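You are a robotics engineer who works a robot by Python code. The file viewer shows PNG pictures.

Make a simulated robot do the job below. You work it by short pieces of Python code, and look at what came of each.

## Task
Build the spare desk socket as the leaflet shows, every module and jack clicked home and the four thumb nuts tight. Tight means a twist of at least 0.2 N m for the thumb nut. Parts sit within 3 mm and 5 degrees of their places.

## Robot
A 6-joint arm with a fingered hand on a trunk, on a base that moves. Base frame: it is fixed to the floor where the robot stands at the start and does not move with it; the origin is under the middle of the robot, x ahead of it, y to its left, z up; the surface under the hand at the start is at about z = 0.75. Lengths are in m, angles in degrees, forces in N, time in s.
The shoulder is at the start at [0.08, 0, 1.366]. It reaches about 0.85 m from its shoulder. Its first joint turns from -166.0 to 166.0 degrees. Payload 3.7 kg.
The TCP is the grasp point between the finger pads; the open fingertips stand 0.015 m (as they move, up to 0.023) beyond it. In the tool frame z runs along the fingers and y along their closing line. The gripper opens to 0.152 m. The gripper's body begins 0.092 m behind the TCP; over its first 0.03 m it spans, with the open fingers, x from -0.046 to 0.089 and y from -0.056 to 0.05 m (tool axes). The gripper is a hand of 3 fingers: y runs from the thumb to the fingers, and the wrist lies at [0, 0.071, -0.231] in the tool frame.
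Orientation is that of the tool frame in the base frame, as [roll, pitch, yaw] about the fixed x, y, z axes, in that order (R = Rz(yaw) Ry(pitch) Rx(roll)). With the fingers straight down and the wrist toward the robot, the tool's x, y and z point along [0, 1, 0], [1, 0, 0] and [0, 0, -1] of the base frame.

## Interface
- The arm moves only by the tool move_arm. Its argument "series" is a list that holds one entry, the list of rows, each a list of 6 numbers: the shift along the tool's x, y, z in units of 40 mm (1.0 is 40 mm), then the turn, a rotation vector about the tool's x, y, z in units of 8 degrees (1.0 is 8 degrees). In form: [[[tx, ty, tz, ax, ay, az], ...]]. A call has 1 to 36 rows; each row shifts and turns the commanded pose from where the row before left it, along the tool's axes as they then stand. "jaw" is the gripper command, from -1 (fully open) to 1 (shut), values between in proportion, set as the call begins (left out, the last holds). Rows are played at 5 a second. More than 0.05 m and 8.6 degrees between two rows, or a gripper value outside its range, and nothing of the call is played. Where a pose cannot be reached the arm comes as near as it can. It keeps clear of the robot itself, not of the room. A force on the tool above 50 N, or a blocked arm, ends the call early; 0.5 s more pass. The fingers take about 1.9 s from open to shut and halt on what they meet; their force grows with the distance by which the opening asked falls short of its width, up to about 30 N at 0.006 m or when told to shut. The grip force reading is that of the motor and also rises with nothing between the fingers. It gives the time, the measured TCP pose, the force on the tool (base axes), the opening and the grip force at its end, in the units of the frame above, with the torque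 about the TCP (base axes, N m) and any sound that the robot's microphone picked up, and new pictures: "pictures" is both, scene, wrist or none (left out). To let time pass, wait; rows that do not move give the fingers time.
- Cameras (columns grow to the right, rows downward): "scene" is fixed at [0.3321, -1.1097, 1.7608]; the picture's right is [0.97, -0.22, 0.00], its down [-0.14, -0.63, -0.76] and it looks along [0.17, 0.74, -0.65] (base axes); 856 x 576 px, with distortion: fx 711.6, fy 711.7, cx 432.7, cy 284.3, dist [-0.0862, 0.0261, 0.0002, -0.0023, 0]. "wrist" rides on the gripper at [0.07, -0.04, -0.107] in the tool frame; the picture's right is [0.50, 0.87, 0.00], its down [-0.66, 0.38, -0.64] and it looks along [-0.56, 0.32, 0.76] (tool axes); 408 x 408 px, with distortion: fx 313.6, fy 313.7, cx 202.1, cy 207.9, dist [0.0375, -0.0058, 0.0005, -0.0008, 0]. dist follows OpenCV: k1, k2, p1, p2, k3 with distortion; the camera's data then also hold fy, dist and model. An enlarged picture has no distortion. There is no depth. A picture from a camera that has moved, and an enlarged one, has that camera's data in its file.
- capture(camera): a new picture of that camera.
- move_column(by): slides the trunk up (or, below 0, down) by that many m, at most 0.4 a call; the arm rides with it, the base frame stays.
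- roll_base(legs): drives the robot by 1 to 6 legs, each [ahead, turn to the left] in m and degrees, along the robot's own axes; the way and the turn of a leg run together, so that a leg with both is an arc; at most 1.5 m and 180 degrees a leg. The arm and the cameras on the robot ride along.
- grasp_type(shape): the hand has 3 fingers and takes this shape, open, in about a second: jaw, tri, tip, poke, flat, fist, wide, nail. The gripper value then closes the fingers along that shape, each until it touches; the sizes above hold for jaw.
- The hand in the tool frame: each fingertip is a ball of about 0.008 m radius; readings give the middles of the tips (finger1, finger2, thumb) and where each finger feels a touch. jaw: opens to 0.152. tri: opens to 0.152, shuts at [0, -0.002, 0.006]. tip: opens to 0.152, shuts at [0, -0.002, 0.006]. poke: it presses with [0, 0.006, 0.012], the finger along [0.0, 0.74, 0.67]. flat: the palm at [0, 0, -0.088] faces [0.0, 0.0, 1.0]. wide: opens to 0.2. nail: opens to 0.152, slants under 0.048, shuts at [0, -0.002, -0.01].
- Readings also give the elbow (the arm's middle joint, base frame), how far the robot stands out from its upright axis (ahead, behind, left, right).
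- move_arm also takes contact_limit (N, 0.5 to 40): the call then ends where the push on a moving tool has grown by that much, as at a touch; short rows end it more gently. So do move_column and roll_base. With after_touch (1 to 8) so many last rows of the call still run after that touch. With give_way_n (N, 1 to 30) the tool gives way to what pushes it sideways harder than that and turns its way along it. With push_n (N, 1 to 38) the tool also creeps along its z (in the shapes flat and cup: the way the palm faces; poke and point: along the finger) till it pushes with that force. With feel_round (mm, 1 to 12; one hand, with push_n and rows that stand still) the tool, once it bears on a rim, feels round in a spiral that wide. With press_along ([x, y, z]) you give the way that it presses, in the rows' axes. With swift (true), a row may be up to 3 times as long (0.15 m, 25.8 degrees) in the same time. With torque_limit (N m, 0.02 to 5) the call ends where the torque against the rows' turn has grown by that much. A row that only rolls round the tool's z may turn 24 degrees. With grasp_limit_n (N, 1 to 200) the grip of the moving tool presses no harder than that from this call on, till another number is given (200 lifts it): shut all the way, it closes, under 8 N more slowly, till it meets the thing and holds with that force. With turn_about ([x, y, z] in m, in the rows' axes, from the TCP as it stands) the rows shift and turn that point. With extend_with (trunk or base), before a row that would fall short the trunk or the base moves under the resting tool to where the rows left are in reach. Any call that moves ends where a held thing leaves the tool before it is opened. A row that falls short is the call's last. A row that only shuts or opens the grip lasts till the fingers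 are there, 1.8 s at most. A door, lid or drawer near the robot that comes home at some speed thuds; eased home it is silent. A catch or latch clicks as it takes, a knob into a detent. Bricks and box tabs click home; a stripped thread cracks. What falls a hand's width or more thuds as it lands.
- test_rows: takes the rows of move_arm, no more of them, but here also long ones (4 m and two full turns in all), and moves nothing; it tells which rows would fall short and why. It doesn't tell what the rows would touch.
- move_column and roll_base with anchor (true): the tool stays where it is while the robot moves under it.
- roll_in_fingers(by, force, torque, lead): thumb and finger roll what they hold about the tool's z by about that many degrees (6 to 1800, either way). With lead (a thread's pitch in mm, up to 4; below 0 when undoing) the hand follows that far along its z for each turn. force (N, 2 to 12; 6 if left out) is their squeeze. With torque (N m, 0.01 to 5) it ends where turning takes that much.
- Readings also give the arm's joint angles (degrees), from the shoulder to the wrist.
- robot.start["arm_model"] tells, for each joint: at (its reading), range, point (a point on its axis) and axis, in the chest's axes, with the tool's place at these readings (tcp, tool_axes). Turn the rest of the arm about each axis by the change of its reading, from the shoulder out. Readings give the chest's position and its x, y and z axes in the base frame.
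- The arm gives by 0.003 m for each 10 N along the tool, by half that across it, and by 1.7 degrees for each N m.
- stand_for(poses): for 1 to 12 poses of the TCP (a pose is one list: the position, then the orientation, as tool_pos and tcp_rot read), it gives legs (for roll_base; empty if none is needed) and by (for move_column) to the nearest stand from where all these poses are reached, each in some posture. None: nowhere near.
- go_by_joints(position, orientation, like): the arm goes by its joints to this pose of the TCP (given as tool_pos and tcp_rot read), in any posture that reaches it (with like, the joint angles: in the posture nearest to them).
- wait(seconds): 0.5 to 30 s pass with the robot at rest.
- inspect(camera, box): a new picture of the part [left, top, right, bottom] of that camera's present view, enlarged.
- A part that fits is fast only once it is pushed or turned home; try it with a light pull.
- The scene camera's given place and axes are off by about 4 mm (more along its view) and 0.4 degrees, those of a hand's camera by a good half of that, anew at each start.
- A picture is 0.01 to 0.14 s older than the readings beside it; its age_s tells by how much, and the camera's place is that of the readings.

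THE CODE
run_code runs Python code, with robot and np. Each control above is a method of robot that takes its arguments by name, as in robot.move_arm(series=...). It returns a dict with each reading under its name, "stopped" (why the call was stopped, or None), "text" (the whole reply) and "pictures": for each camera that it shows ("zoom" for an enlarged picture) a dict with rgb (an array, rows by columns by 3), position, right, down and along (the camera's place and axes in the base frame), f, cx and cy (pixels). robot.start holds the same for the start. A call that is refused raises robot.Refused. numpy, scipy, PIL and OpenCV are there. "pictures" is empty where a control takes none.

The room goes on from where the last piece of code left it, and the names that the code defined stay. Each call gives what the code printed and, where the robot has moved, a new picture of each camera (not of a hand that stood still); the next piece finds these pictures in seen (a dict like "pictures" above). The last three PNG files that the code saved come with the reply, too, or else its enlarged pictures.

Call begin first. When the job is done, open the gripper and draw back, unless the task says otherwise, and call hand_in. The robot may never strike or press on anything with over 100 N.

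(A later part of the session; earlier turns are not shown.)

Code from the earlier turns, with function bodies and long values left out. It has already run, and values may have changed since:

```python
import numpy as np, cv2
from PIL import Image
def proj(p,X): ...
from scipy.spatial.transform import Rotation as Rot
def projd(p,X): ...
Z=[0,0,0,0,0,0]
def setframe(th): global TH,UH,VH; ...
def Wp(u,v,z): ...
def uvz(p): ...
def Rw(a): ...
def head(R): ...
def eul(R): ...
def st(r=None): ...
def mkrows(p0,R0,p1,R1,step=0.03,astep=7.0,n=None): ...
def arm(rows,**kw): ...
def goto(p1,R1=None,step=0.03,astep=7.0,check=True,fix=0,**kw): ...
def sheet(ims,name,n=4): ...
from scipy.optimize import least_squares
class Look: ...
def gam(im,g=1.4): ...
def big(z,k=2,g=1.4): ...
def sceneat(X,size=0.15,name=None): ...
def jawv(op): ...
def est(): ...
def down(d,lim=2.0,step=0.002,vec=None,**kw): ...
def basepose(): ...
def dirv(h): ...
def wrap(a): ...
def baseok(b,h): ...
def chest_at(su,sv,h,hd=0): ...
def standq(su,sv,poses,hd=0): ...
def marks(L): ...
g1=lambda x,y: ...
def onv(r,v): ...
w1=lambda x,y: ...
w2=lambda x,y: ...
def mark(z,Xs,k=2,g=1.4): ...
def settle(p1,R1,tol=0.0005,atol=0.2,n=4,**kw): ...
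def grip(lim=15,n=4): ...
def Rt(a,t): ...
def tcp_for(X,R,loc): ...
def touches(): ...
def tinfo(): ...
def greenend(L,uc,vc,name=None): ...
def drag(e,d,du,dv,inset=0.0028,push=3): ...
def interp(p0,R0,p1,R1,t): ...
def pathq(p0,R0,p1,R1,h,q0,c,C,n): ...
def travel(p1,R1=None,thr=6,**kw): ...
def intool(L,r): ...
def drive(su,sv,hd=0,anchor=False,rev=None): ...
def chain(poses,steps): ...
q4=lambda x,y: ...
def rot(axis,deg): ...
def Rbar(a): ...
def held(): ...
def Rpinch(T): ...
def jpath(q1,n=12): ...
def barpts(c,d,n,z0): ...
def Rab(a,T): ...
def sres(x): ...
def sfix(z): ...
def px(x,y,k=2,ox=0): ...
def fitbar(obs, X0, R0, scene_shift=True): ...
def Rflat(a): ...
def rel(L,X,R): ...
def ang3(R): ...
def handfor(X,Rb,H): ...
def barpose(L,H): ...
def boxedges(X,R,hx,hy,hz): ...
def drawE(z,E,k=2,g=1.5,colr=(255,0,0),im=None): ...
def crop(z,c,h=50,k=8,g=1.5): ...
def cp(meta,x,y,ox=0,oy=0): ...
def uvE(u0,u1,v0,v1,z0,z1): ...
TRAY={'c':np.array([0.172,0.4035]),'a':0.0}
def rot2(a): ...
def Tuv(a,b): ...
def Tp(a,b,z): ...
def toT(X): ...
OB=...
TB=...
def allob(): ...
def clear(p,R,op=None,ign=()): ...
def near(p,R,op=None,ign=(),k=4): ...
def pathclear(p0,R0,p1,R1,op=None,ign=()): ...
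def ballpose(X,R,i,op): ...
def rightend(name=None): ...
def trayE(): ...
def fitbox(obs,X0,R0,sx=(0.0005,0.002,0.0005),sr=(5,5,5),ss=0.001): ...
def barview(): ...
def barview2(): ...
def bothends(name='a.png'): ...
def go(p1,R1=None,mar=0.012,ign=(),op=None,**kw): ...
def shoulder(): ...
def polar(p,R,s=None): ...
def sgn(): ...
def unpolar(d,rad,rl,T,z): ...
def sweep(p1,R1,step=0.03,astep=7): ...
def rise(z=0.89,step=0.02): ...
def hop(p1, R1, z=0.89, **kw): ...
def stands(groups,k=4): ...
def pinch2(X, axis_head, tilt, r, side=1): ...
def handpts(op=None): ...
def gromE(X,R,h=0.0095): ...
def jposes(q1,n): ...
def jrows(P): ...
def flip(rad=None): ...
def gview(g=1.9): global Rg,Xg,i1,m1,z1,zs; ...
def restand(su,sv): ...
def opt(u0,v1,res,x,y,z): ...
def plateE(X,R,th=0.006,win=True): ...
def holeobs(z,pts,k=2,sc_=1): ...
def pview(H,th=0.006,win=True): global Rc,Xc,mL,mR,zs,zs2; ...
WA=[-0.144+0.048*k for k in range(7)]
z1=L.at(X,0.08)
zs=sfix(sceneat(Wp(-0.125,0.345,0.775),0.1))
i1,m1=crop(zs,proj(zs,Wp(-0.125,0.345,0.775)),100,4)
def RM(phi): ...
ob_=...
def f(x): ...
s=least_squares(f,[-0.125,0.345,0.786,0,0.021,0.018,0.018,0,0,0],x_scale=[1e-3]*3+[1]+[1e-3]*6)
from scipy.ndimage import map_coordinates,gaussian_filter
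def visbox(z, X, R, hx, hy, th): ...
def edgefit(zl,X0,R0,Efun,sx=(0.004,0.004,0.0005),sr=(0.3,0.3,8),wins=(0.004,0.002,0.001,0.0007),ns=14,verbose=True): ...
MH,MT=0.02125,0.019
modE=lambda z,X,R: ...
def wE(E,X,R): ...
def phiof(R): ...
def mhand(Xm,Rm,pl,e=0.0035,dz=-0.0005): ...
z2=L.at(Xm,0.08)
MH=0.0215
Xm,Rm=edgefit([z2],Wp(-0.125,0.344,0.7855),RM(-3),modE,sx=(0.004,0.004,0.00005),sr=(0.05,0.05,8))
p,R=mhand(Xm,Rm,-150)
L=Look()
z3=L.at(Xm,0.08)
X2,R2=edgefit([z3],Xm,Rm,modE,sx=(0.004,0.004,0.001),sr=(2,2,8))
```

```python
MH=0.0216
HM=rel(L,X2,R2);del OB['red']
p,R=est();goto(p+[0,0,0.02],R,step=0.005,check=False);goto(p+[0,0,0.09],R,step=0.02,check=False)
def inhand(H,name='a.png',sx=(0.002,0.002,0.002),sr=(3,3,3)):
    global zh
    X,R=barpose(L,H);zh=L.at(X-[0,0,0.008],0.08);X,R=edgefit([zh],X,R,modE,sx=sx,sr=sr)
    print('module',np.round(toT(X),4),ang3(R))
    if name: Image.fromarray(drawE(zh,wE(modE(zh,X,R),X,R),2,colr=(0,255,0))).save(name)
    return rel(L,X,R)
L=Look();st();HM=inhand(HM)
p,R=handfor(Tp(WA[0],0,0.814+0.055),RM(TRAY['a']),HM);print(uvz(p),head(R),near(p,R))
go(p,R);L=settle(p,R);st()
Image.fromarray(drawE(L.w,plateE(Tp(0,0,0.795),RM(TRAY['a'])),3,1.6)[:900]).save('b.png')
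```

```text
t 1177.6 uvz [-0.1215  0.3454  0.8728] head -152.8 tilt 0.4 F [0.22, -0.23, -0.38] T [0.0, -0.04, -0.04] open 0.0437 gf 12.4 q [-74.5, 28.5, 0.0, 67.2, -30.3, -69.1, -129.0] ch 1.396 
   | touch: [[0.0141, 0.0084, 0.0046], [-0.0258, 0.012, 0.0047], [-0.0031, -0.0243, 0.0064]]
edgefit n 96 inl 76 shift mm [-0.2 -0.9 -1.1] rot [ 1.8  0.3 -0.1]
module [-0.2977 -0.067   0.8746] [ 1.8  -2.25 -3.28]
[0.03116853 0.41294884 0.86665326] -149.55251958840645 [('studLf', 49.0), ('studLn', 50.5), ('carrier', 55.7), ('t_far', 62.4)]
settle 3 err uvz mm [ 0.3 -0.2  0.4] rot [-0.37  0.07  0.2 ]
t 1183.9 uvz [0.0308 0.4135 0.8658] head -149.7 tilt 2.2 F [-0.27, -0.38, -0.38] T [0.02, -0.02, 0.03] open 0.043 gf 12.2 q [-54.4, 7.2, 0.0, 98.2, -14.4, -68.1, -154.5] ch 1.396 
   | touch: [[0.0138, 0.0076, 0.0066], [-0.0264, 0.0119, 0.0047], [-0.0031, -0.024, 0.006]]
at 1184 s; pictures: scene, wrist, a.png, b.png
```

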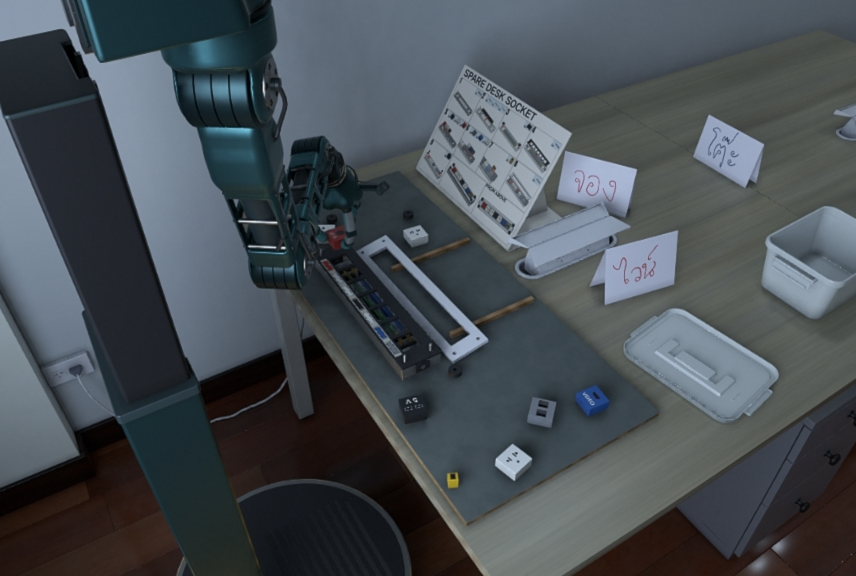

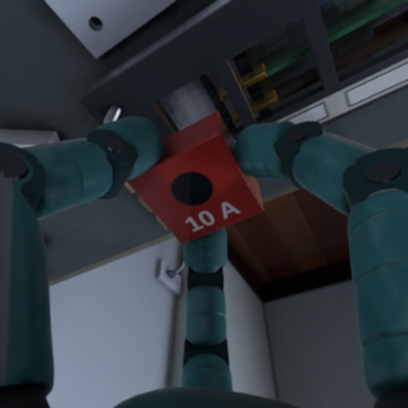

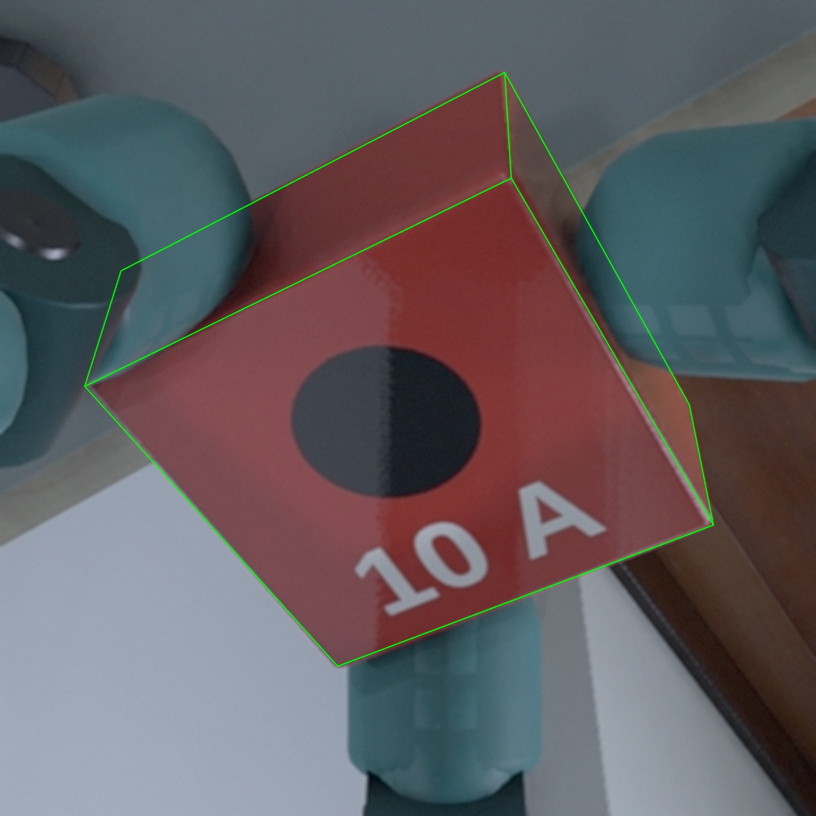

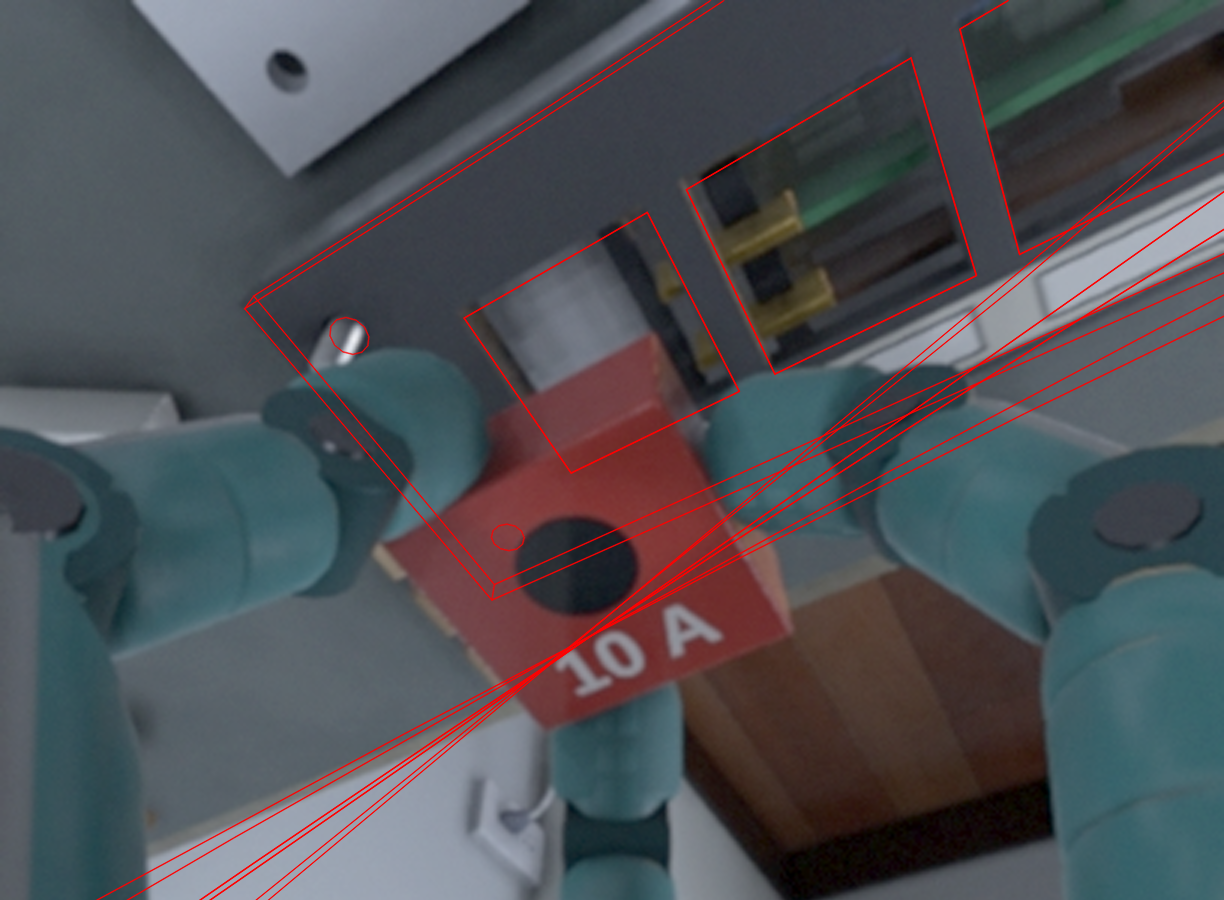

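```python
def winE(ks,hw=0.0201):
    E=[]
    for k in ks:
        P=[np.array([WA[k]+a*hw,b*hw,0]) for a,b in((-1,-1),(1,-1),(1,1),(-1,1))];E+=list(zip(P,P[1:]+P[:1]))
    return E
CX=Tp(0,0,0.795);CR=RM(TRAY['a'])
def cfit(k,ks=None,name='a.png',size=0.11):
    global CX,CR,zc
    ks=[k,min(k+1,6)] if ks is None else ks
    zc=L.at(CX+CR@[np.mean([WA[j] for j in ks]),0.005,0],size)
    o=np.array([WA[k],0,0]);E=[(a-o,b-o) for a,b in winE(ks)]
    X,R=edgefit([zc],CX+CR@o,CR,lambda z,X,R:E,sx=(0.002,0.002,0.00005),sr=(0.02,0.02,0.4),wins=(0.002,0.0012,0.0008))
    CX,CR=X-R@o,R;print('window',np.round(toT(X),4),round(phiof(R),2))
    im=big(zc,2,2.0);Image.fromarray(np.hstack([im,drawE(zc,wE(E,X,R),2,im=im.copy())])).save(name)
    return X,R
Xw,Rwin=cfit(0)
```

```text
edgefit n 87 inl 61 shift mm [-0.5  1.5  0. ] rot [ 0.   0.  -0.3]
window [-0.1445  0.0015  0.795 ] -0.37
at 1184 s; pictures: a.png
```

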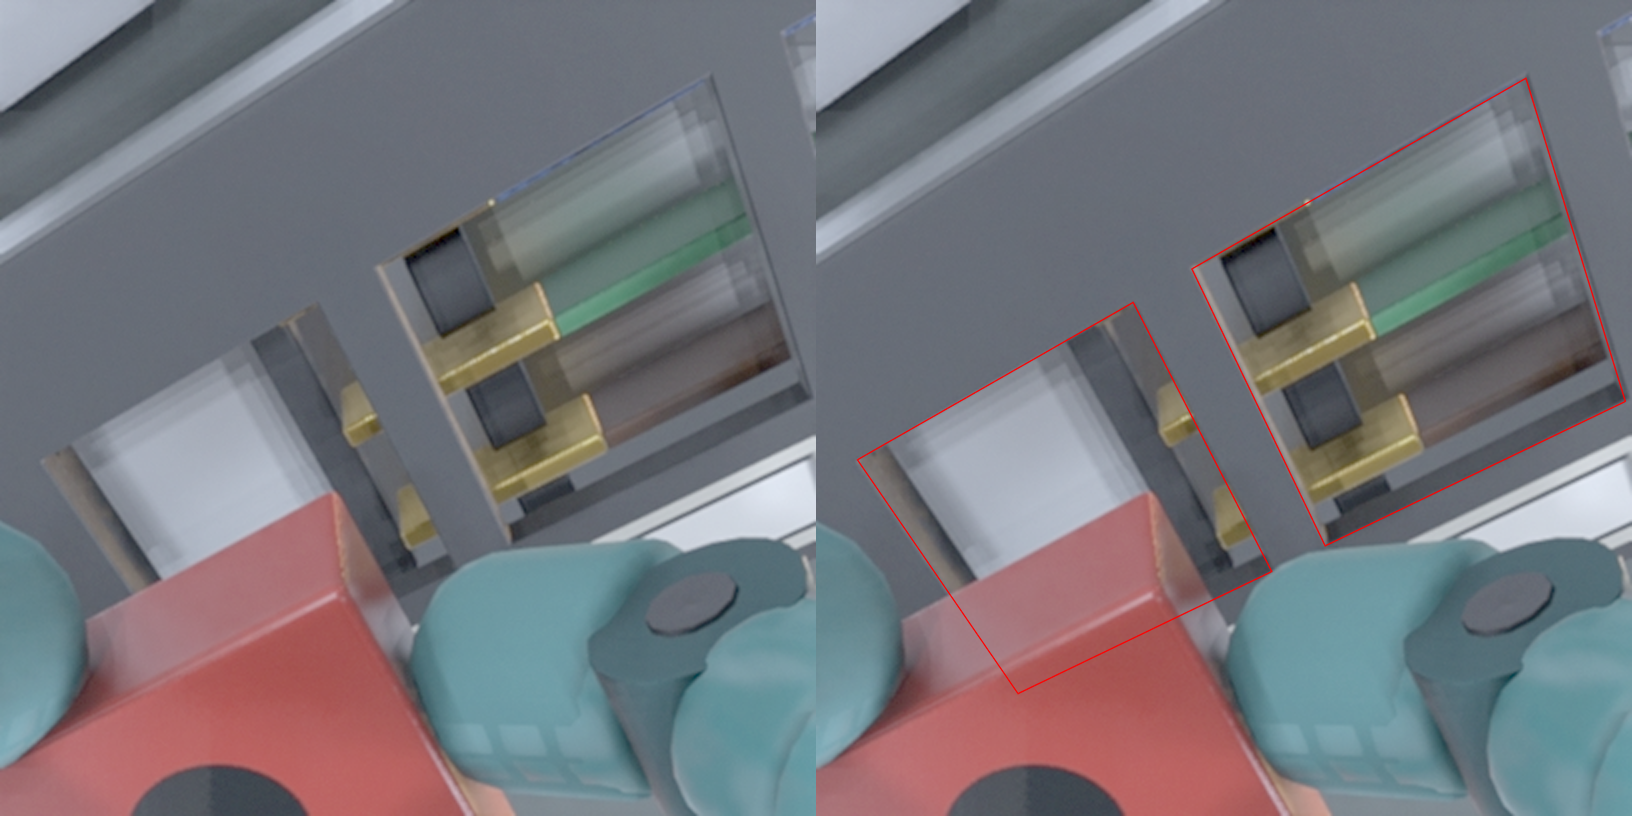

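```python
def mview(H,k,name='a.png'):
    global zs,zh
    X,R=barpose(L,H);Xw=CX+CR@[WA[k],0,0]
    print('module vs window mm',np.round(CR.T@(X-Xw)*1000,1),'rot',np.round(np.degrees(Rot.from_matrix(CR.T@R).as_rotvec()),1))
    zs=sfix(sceneat(X-[0,0,0.015],0.1));c_=proj(zs,X-[0,0,0.015]);i1,m1=crop(zs,c_,136,3,1.8)
    E=wE(modE(zs,X,R),X,R);im=drawE(zs,E,3,1.8,(0,255,0));im=drawE(zs,wE(winE([k,min(k+1,6)]),CX,CR),3,im=im)
    x0,y0,_=m1;i2=np.pad(im,((600,600),(600,600),(0,0)))[y0*3+600:y0*3+1416,x0*3+600:x0*3+1416]
    sheet([i1,i2],name,2)
HM=inhand(HM,None)
p,R=handfor(Xw+[0,0,0.019+0.011],Rwin,HM);print(near(p,R))
goto(p,R,step=0.008,check=False,contact_limit=3);L=settle(p,R,contact_limit=3);st()
HM=inhand(HM,None);Xw,Rwin=cfit(0,[1],'b.png',0.09);mview(HM,0)
```

```text
edgefit n 96 inl 69 shift mm [ 0.   0.4 -0. ] rot [-0.6  0.2 -0.5]
module [-1.443e-01  6.000e-04  8.686e-01] [-0.21  0.17 -0.75]
[('carrier', 11.7), ('t_far', 19.4), ('studLn', 20.0), ('studLf', 20.8)]
settle 3 err uvz mm [ 0.  -0.1 -0.2] rot [ 0.27 -0.1   0.35]
t 1190.9 uvz [0.0306 0.4149 0.8233] head -149.7 tilt 2.3 F [-0.39, 0.1, -0.21] T [0.01, 0.02, -0.02] open 0.0427 gf 12.2 q [-54.3, 7.1, 0.0, 88.8, -15.5, -59.0, -151.9] ch 1.396 
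   | touch: [[0.0141, 0.0081, 0.0062], [-0.0262, 0.012, 0.0043], [-0.0023, -0.0249, 0.0054]]
edgefit n 95 inl 72 shift mm [-0.   0.1  0.3] rot [0.8 1.  0.3]
module [-0.1445  0.0017  0.8255] [ 0.51  1.12 -0.43]
edgefit n 36 inl 30 shift mm [-0.1 -0.8 -0. ] rot [-0.  0. -0.]
window [-1.445e-01  6.000e-04  7.950e-01] -0.39
module vs window mm [ 0.   1.1 30.5] rot [ 0.5  1.1 -0. ]
at 1191 s; pictures: scene, wrist, b.png, a.png
```

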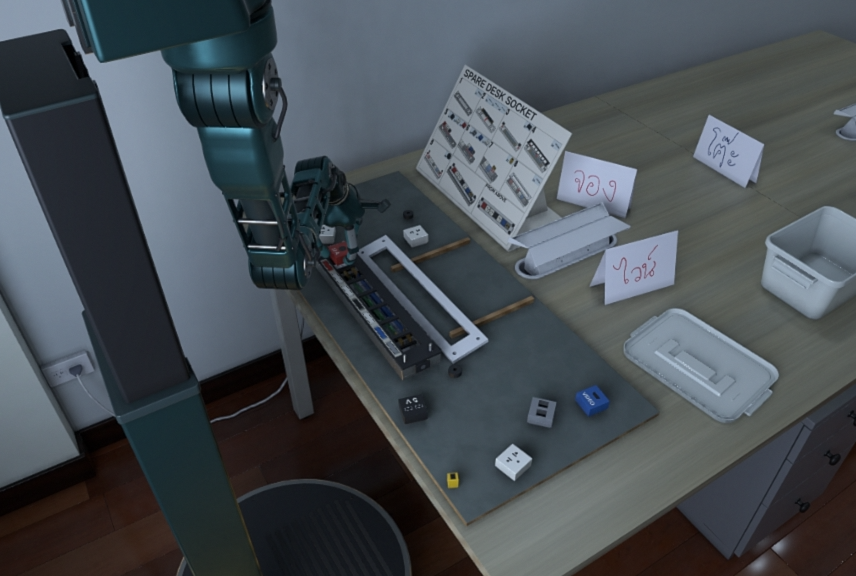

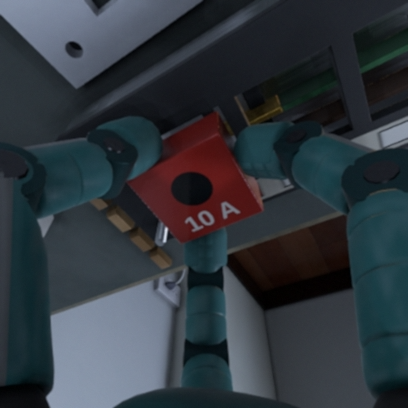

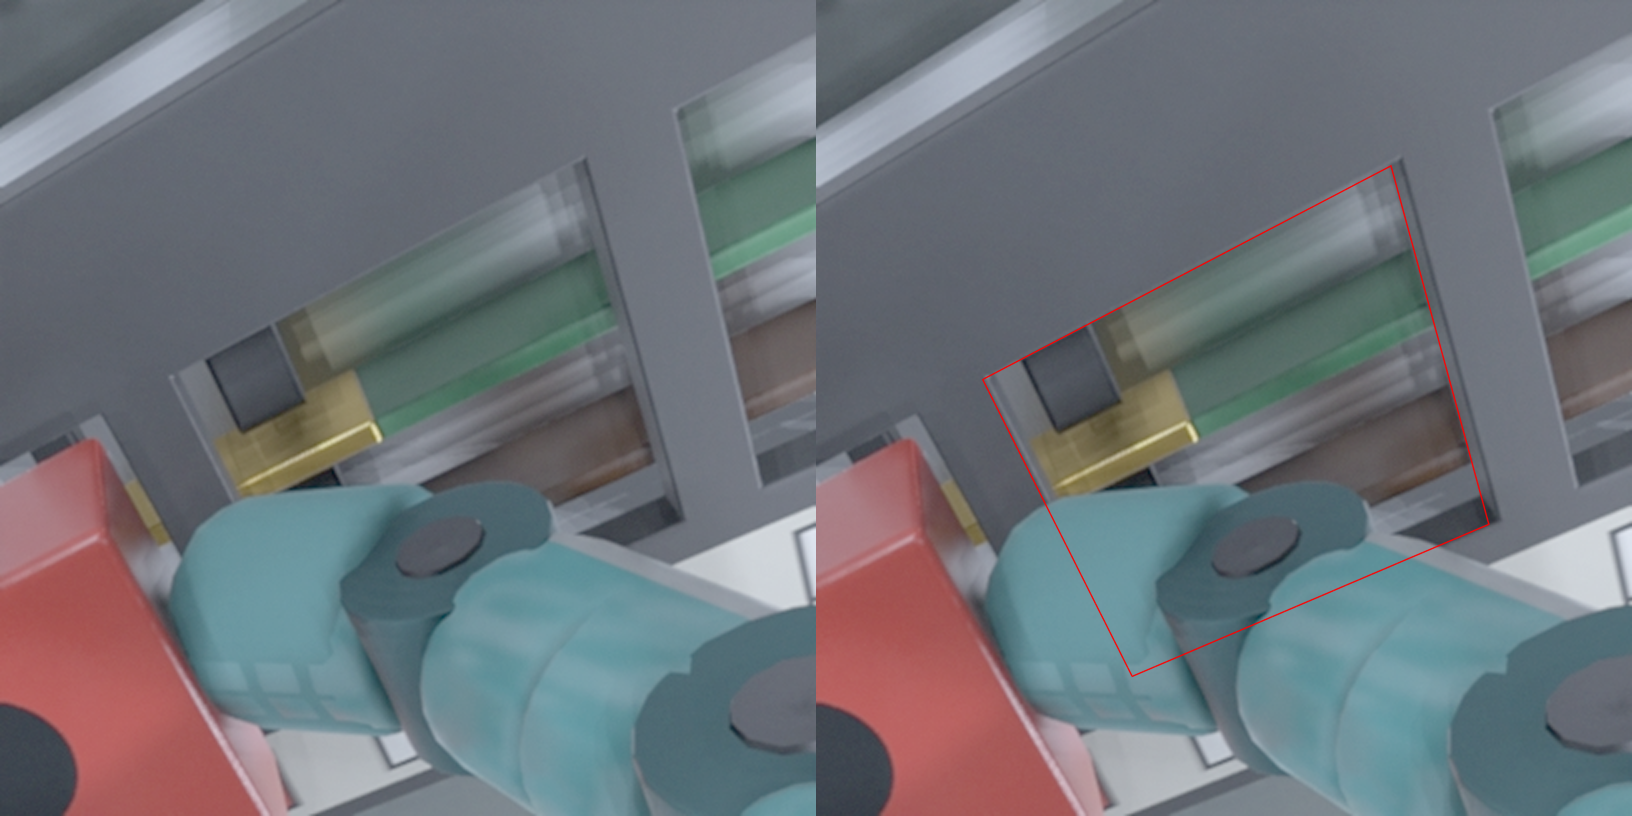

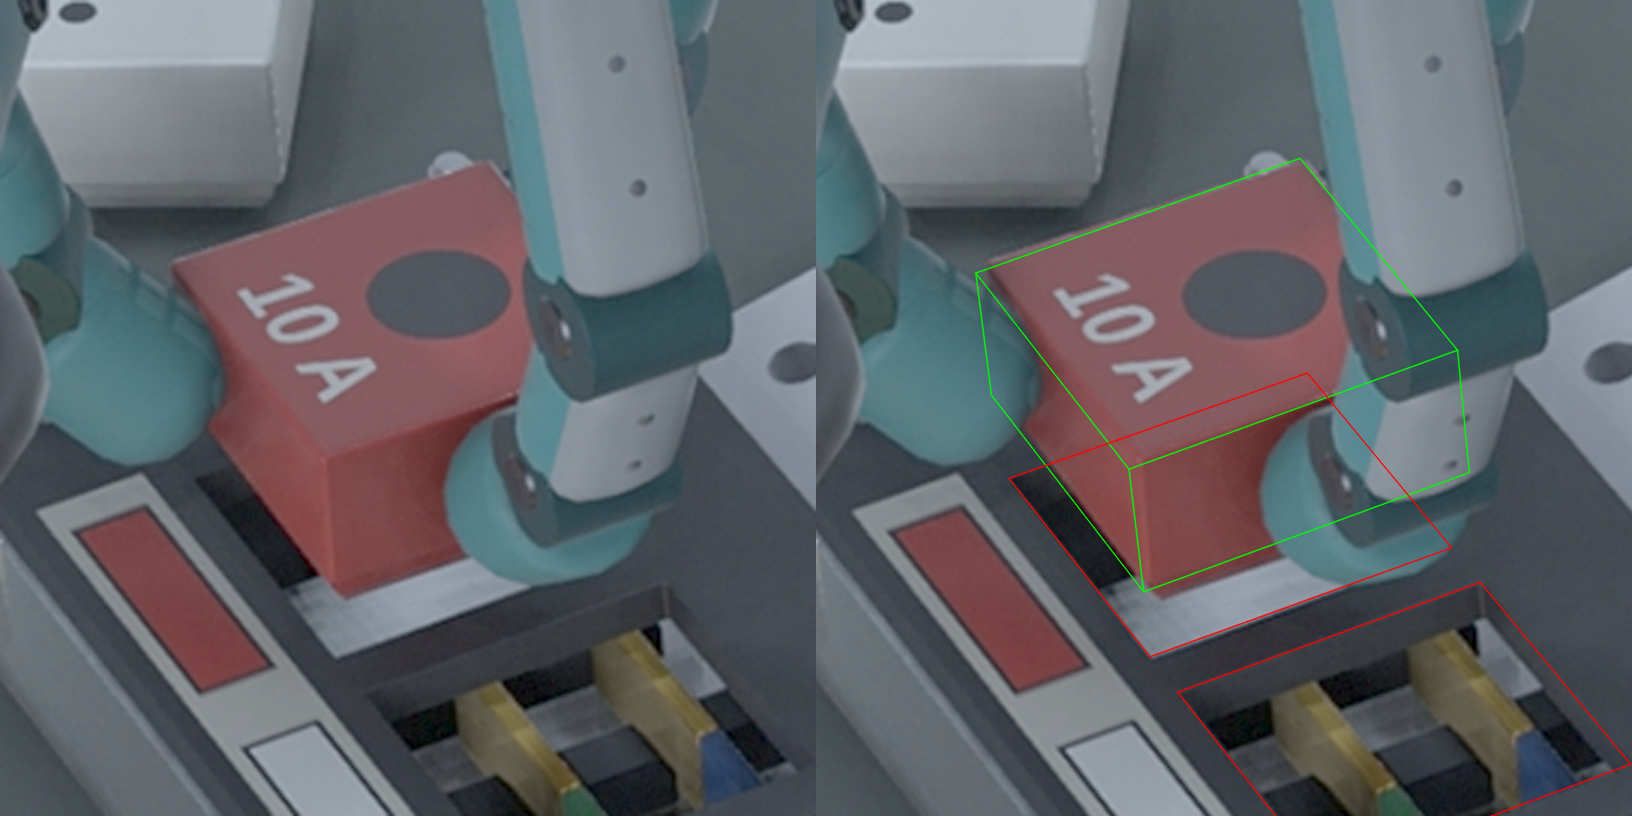

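```python
MH=0.0212
def relfit(z,X,R,k,ks,sxm,sxw,sr=(1,1,1)):
    X2,R2=edgefit([z[0]],X,R,modE,sx=sxm,sr=sr)
    o=np.array([WA[k],0,0]);E=[(a-o,b-o) for a,b in winE(ks)]
    Xw,Rw_=edgefit([z[1]],CX+CR@o,CR,lambda z,X,R:E,sx=sxw,sr=(0.05,0.05,0.3),wins=(0.002,0.0012,0.0008))
    print('rel mm',np.round(Rw_.T@(X2-Xw)*1000,1),np.round(np.degrees(Rot.from_matrix(Rw_.T@R2).as_rotvec()),1))
    return X2,R2,Xw,Rw_
X,R=barpose(L,HM)
zc=L.at(CX+CR@[WA[1],0.005,0],0.15)
a=relfit([zh,zc],X,R,0,[1,2],(0.003,)*3,(0.003,)*3)
b=relfit([zs,zs],X+[0,0,0.001],R,0,[0,1],(0.003,0.003,0.0003),(0.003,0.003,0.0001))
Image.fromarray(np.hstack([drawE(zc,wE(winE([0,1,2]),a[2]-a[3]@[WA[0],0,0],a[3])+wE(modE(zc,a[0],a[1]),a[0],a[1]),2,2)])).save('a.png')
Image.fromarray(drawE(zs,wE(winE([0,1,2]),b[2]-b[3]@[WA[0],0,0],b[3])+wE(modE(zs,b[0],b[1]),b[0],b[1]),2,2)).save('b.png')
```

```text
edgefit n 94 inl 75 shift mm [0.7 1.2 1.7] rot [-0.2  0.2  0.1]
edgefit n 62 inl 50 shift mm [0.8 0.5 1.9] rot [0.  0.  0.5]
rel mm [-0.   1.8 30.3] [ 0.3  1.3 -0.4]
edgefit n 88 inl 64 shift mm [ 0.7 -0.1 -0. ] rot [-0.7  1.3 -0.3]
edgefit n 79 inl 57 shift mm [0.3 0.1 0. ] rot [-0.  -0.   0.1]
rel mm [ 0.4  0.9 31.5] [-0.2  2.4 -0.5]
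at 1191 s; pictures: a.png, b.png
```

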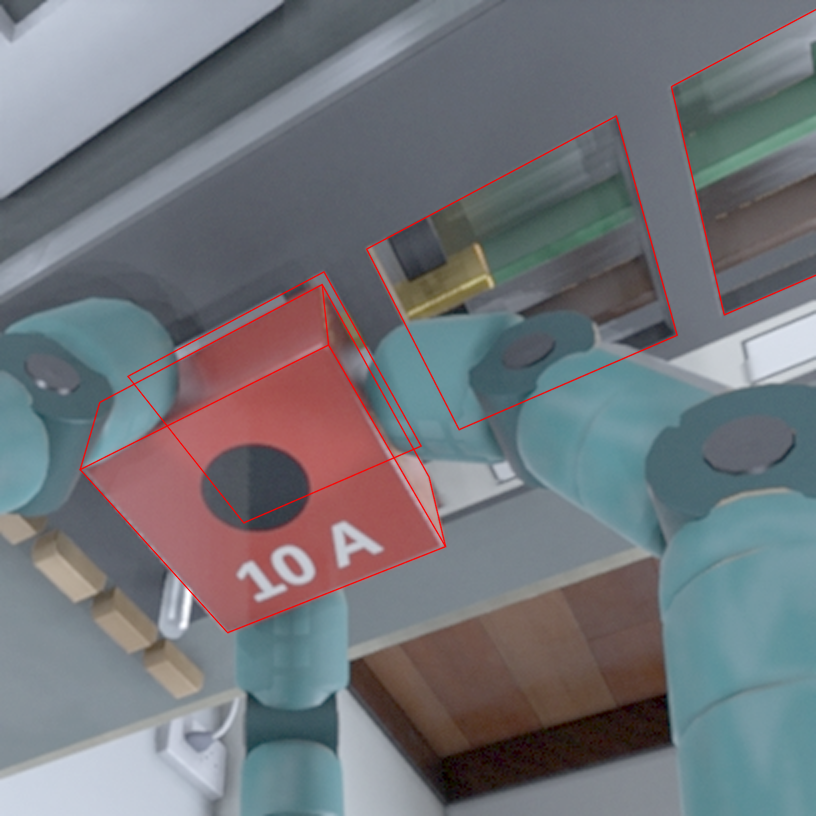

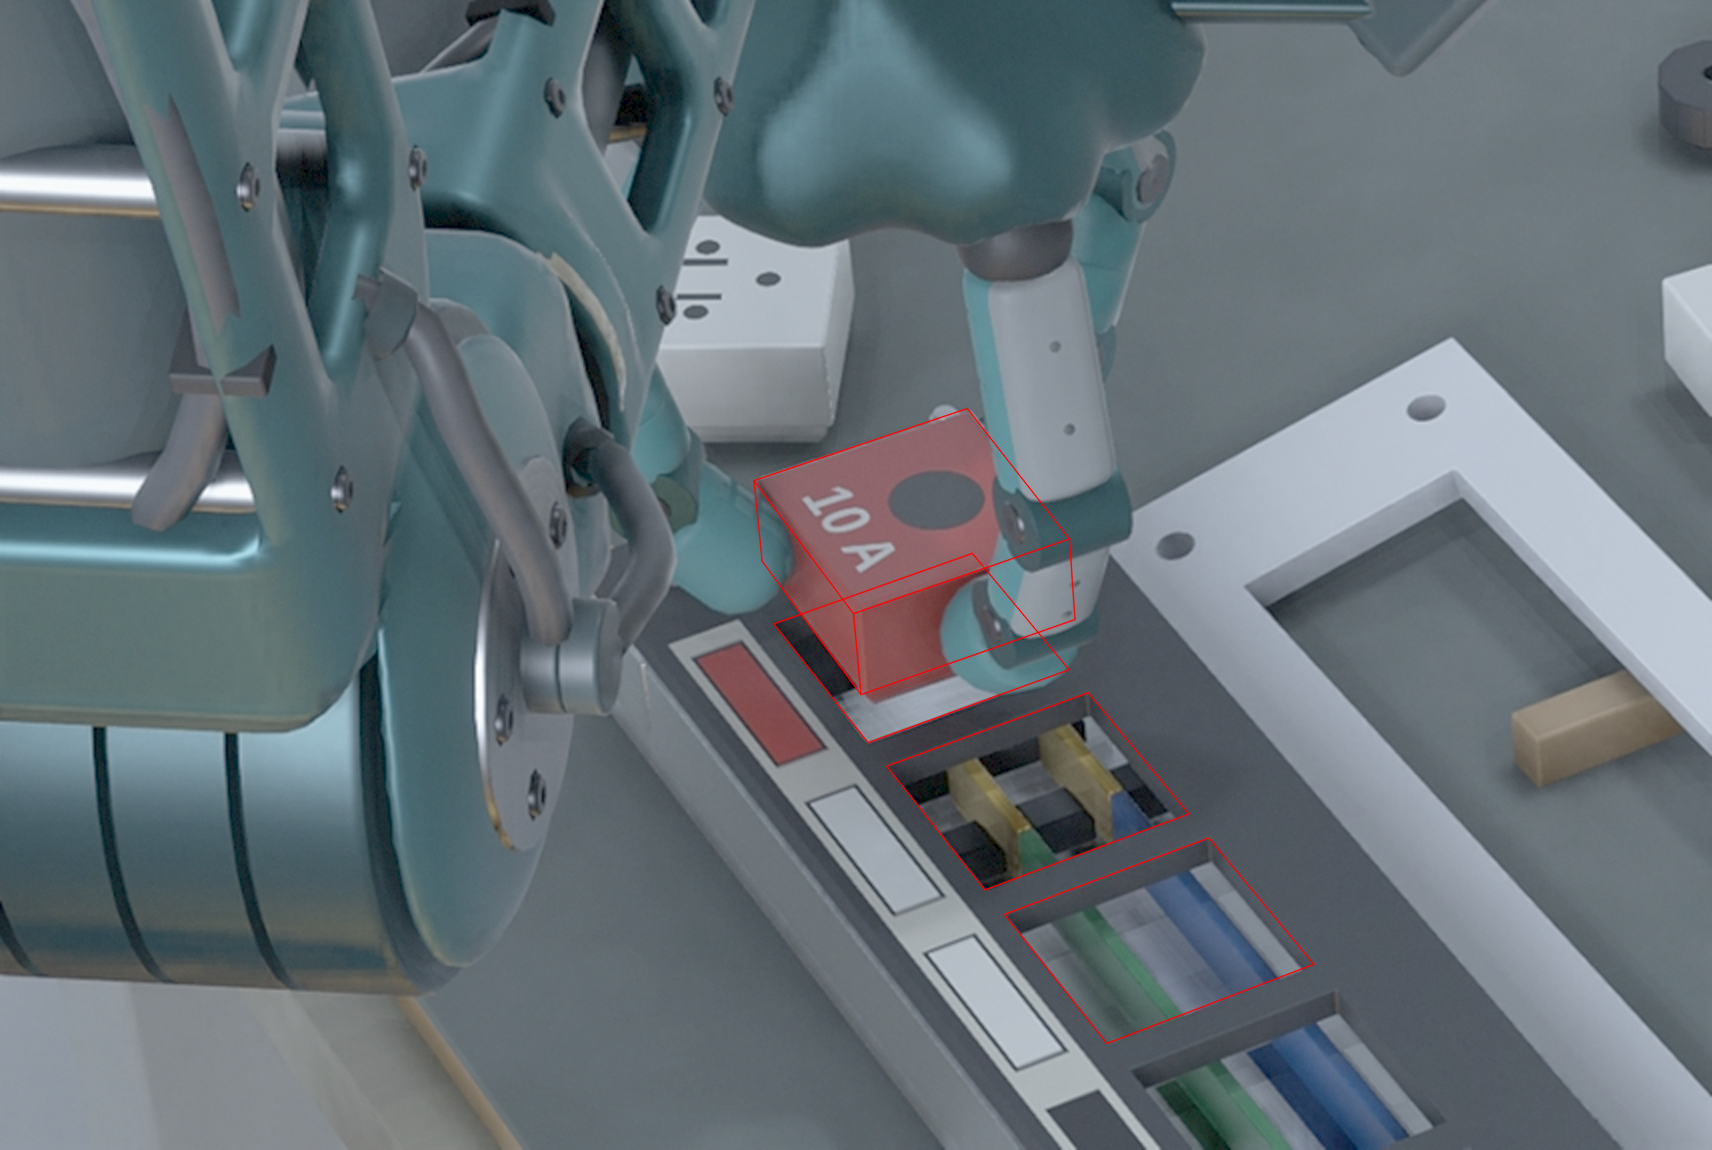

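```python
def corr(dx,rv,X,R,Rwin):
    # hand pose that takes out the module's offset dx (mm) and turn rv (deg), window axes
    Q=Rwin@Rot.from_rotvec(-np.radians(rv)).as_matrix()@Rwin.T
    return X-Rwin@np.array(dx)/1000+Q@(L.p-X),Q@L.R
p,R=corr([0.2,1.4,2],[0.1,1.6,-0.4],a[0],a[1],a[3]);L=settle(p,R,tol=0.0003,contact_limit=3)
z0=L.p[2]
r=down(0.012,3.0,0.001);st();print('went',(z0-est()[0][2])*1000)
L=Look();st()
zs=sfix(sceneat(Tp(WA[0],0,0.805),0.1));i1,m1=crop(zs,proj(zs,Tp(WA[0],0,0.805)),136,3,1.8)
zh=L.at(Tp(WA[0],0,0.805),0.09);sheet([i1,big(zh,2,1.8)],'a.png',2)
```

```text
settle 3 err uvz mm [0. 0. 0.] rot [-0.16  0.27 -0.13]
t 1198.5 uvz [0.0317 0.4122 0.8124] head -149.2 tilt 1.1 F [0.3, 0.2, 0.1] T [0.05, -0.07, -0.01] open 0.0434 gf 11.9 q [-55.3, 7.9, 0.0, 85.6, -17.3, -58.2, -151.1] ch 1.396 STOP:stopped in row 12: the force on the tool changed by as much as was asked; the commanded pose now lies on the row's line, as far along as the tool got
   | touch: [[0.0143, 0.0078, 0.0048], [-0.0255, 0.012, 0.0044], [-0.0037, -0.0245, 0.0059]]
   | heard: snap
   | stopped in row 12: the force on the tool changed by as much as was asked; the commanded pose now lies on the row's line, as far along as the tool got
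went 8.80116704729106
t 1199.0 uvz [0.0317 0.4122 0.8124] head -149.7 tilt 1.5 F [0.2, -0.43, 0.21] T [0.04, -0.08, 0.01] open 0.0434 gf 11.6 q [-55.1, 7.9, 0.0, 85.7, -17.1, -58.2, -150.7] ch 1.396 
   | touch: [[0.0136, 0.008, 0.0057], [-0.0261, 0.0125, 0.0049], [-0.0034, -0.0242, 0.0056]]
at 1199 s; pictures: scene, wrist, a.png
```

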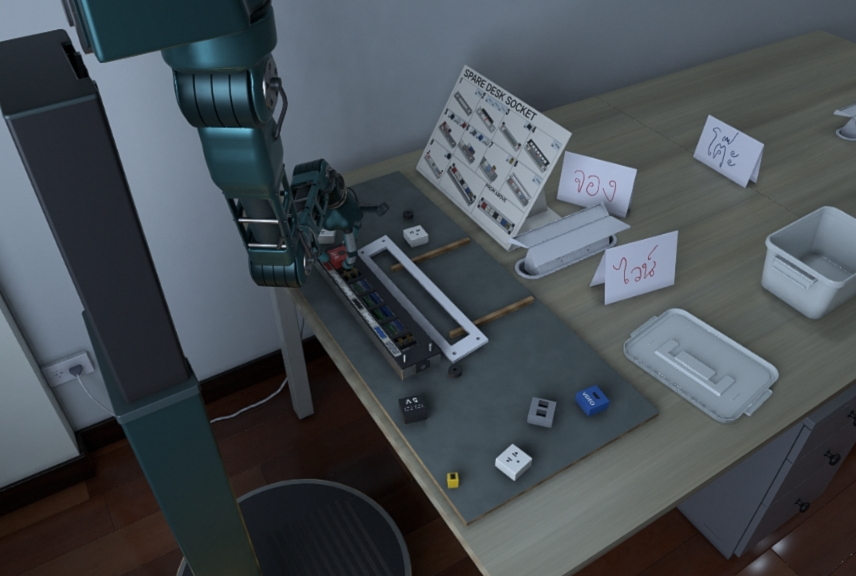

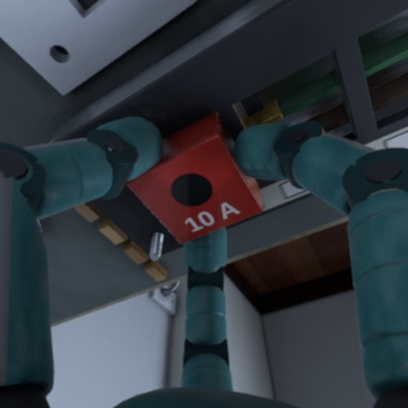

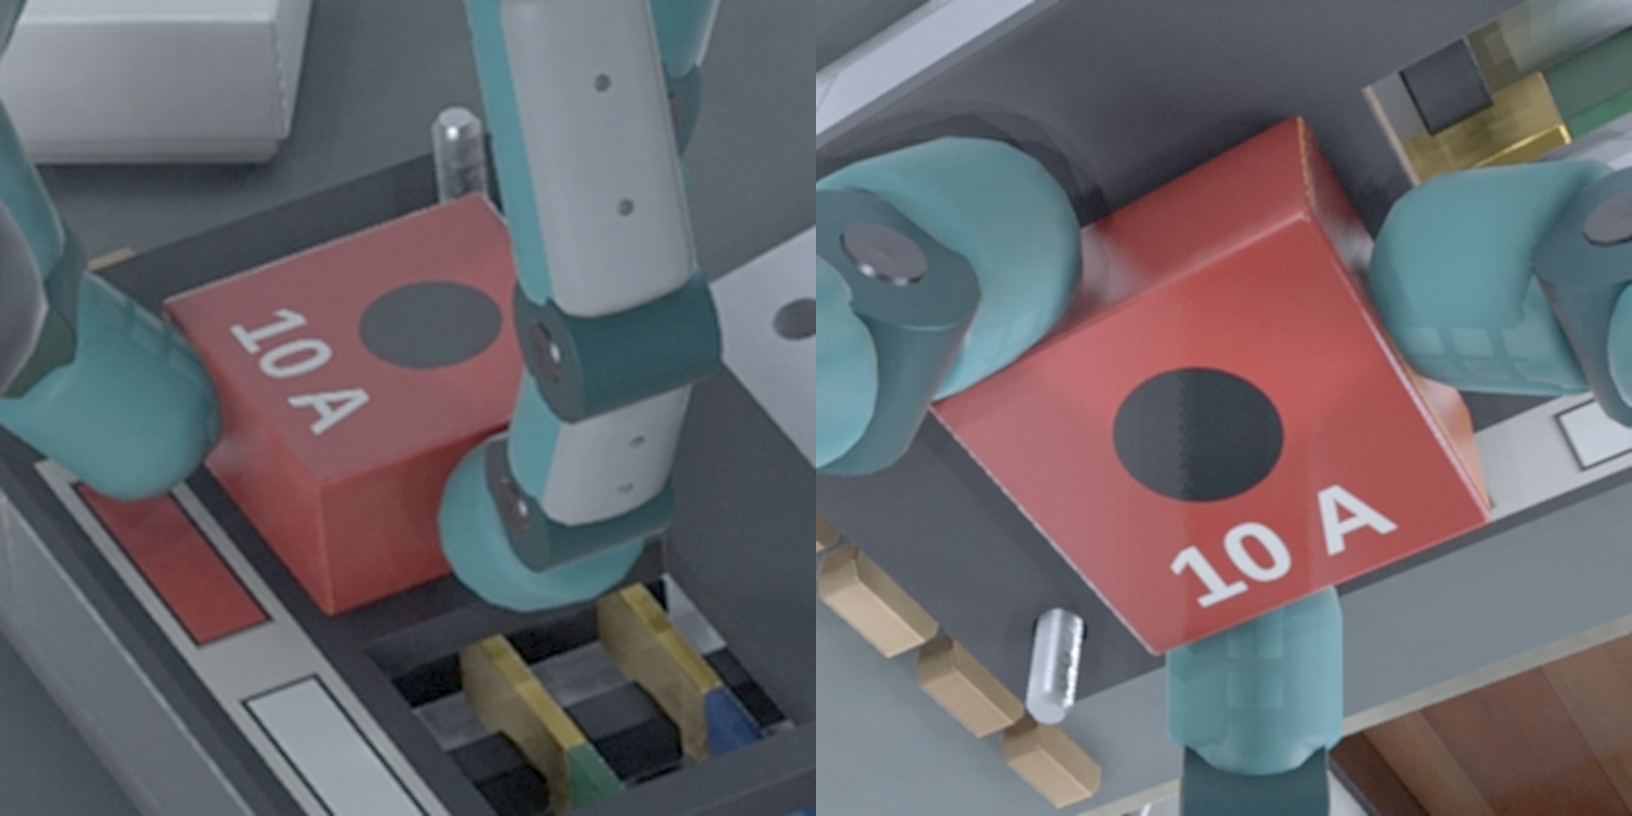

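```python
z0=est()[0][2];r=down(0.004,7.0,0.0007);st();print('went',(z0-est()[0][2])*1000)
def release(op=0.068,up=0.05):
    arm([Z]*6,jaw=jawv(op));st()
    p,R=est();r=goto(p+[0,0,0.02],R,step=0.005,check=False,contact_limit=3);assert not r['stopped'];goto(p+[0,0,up],R,step=0.015,check=False)
p,R=est();arm(mkrows(p,R,p+[0,0,0.0005],R,n=1)+[Z]);st()
release();L=Look()
TB['m0']=(WA[0],0,0,0.0213,0.0213,0.814)
def chk(k,name='a.png'):
    X=CX+CR@[WA[k],0,0.019];zh=L.at(X,0.1);X2,R2=edgefit([zh],X,CR,modE,sx=(0.002,0.002,0.002),sr=(2,2,2));print('seated',np.round(toT(X2),4),ang3(R2))
    zs=sfix(sceneat(X,0.1));i1,m1=crop(zs,proj(zs,X-[0,0,0.01]),136,3,1.8);sheet([i1,big(zh,2,1.8)],name,2)
chk(0)
```

```text
t 1200.7 uvz [0.0317 0.412  0.812 ] head -149.6 tilt 1.5 F [0.5, 0.4, 1.3] T [0.04, -0.11, 0.05] open 0.0439 gf 11.9 q [-55.1, 7.8, 0.0, 85.7, -17.1, -58.1, -150.7] ch 1.396 STOP:stopped in row 6: the force on the tool changed by as much as was asked; the commanded pose now lies on the row's line, as far along as the tool got
   | touch: [[0.0143, 0.0077, 0.0051], [-0.0254, 0.012, 0.0054], [-0.0031, -0.0241, 0.005]]
   | stopped in row 6: the force on the tool changed by as much as was asked; the commanded pose now lies on the row's line, as far along as the tool got
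went 0.5362946165864413
t 1201.6 uvz [0.0317 0.4121 0.8121] head -149.7 tilt 1.5 F [0.8, -0.1, 0.6] T [-0.02, -0.11, 0.04] open 0.0431 gf 11.9 q [-55.2, 7.9, 0.0, 85.6, -17.1, -58.2, -150.7] ch 1.396 
   | touch: [[0.0144, 0.0081, 0.005], [-0.0258, 0.0116, 0.0058], [-0.0034, -0.0244, 0.0055]]
t 1204.0 uvz [0.0316 0.4122 0.8117] head -149.7 tilt 1.6 F [0.07, -0.1, 0.53] T [-0.02, -0.01, -0.02] open 0.0692 gf 0.0 q [-55.1, 7.9, 0.0, 85.5, -17.0, -58.1, -150.7] ch 1.396 
edgefit n 101 inl 92 shift mm [0.4 0.8 2.8] rot [-1.9 -2.9  0.9]
seated [-0.1441  0.0014  0.8168] [-1.88 -2.92  0.58]
at 1207 s; pictures: scene, wrist, a.png
```

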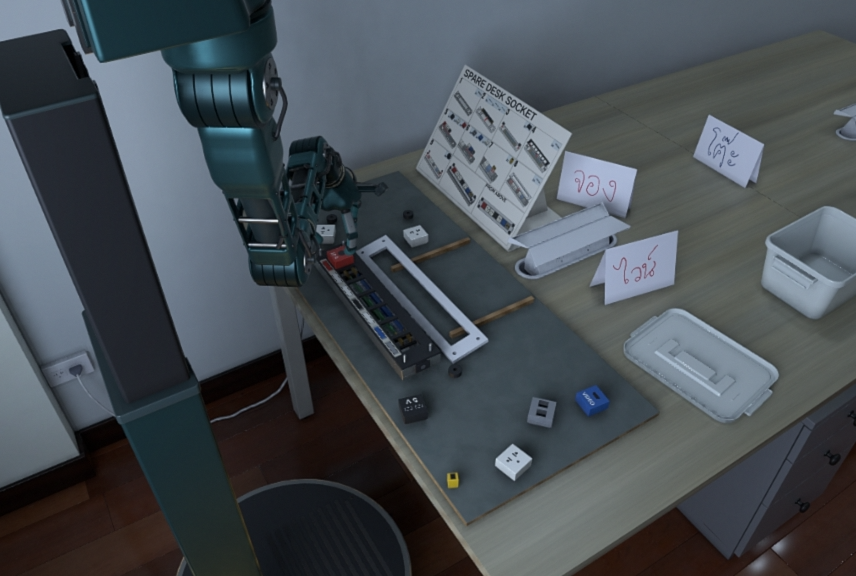

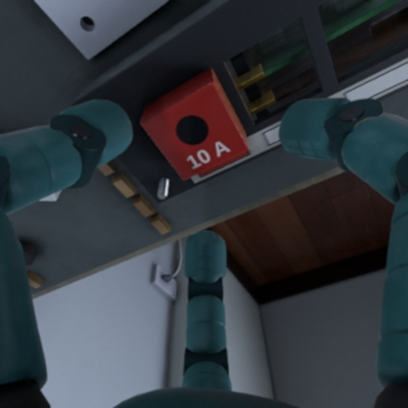

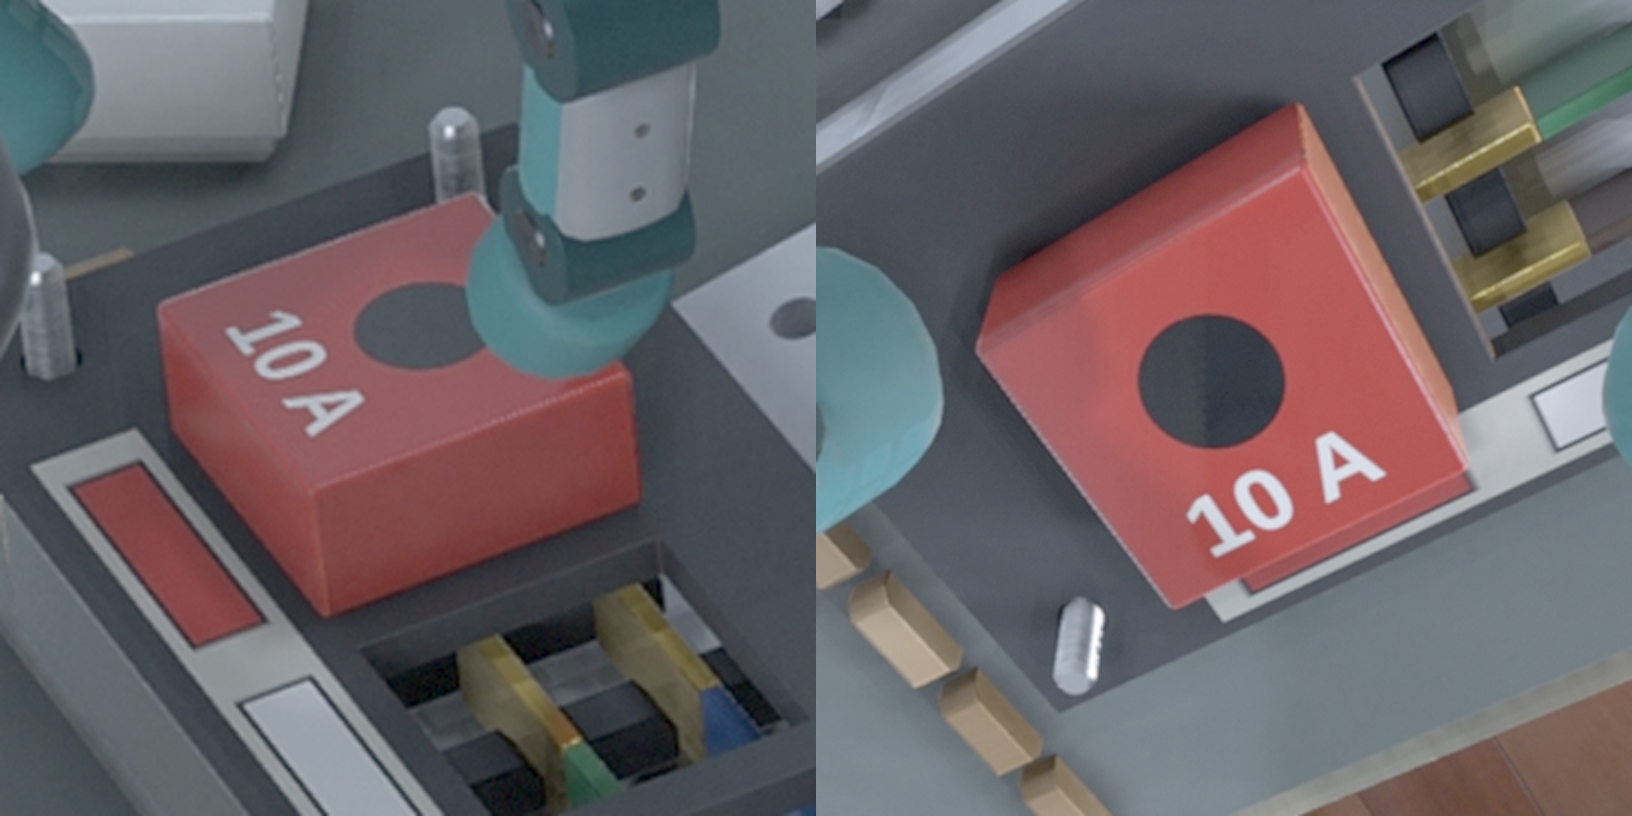

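```python
MH=0.0215
def mfit(X,R,name='a.png',wins=(0.006,0.003,0.0015,0.0008),sx=0.005):
    global zh
    zh=L.at(X-[0,0,0.005],0.095);X,R=edgefit([zh],np.r_[X[:2],0.7857],RM(phiof(R)),modE,sx=(sx,sx,0.00005),sr=(0.02,0.02,8),wins=wins)
    print('module',np.round(uvz(X),4),round(phiof(R),1))
    if name: Image.fromarray(drawE(zh,wE(modE(zh,X,R)+[(np.zeros(3),np.array([0,-0.03,0]))],X,R),2,1.3,colr=(0,255,0))).save(name)
    return X,R
def mhover(nm,phi,pl,dz=0.045):
    global L,Xm,Rm
    u,v=OB[nm][:2];Xm,Rm=Wp(u,v,0.7857),RM(phi);p,R=mhand(Xm,Rm,pl);print(polar(p,R)[:3],near(p,R,0.076,ign=[nm]))
    arm([Z]*4,jaw=jawv(0.076));hop(p,R,z=0.89);go(p+[0,0,dz],R);L=Look();st();Xm,Rm=mfit(Xm,Rm)
mhover('white2',90,-150)
```

```text
(np.float64(0.5632941452282497), np.float64(36.5759941099001), np.float64(-96.57599410990011)) [('mat', 9.4), ('bat1', 11.9), ('table', 19.9), ('cover', 24.9)]
t 1230.6 uvz [0.0136 0.6122 0.8298] head -59.9 tilt 0.3 F [-0.01, -0.31, 0.3] T [-0.03, -0.01, 0.0] open 0.076 gf 0.1 q [-29.7, 55.2, 0.0, 33.7, 39.8, -89.8, 88.8] ch 1.265 
edgefit n 99 inl 79 shift mm [-0.5  0.2  0. ] rot [-0.  -0.  -4.6]
module [0.0128 0.6065 0.7857] 85.4
at 1231 s; pictures: scene, wrist, a.png
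```

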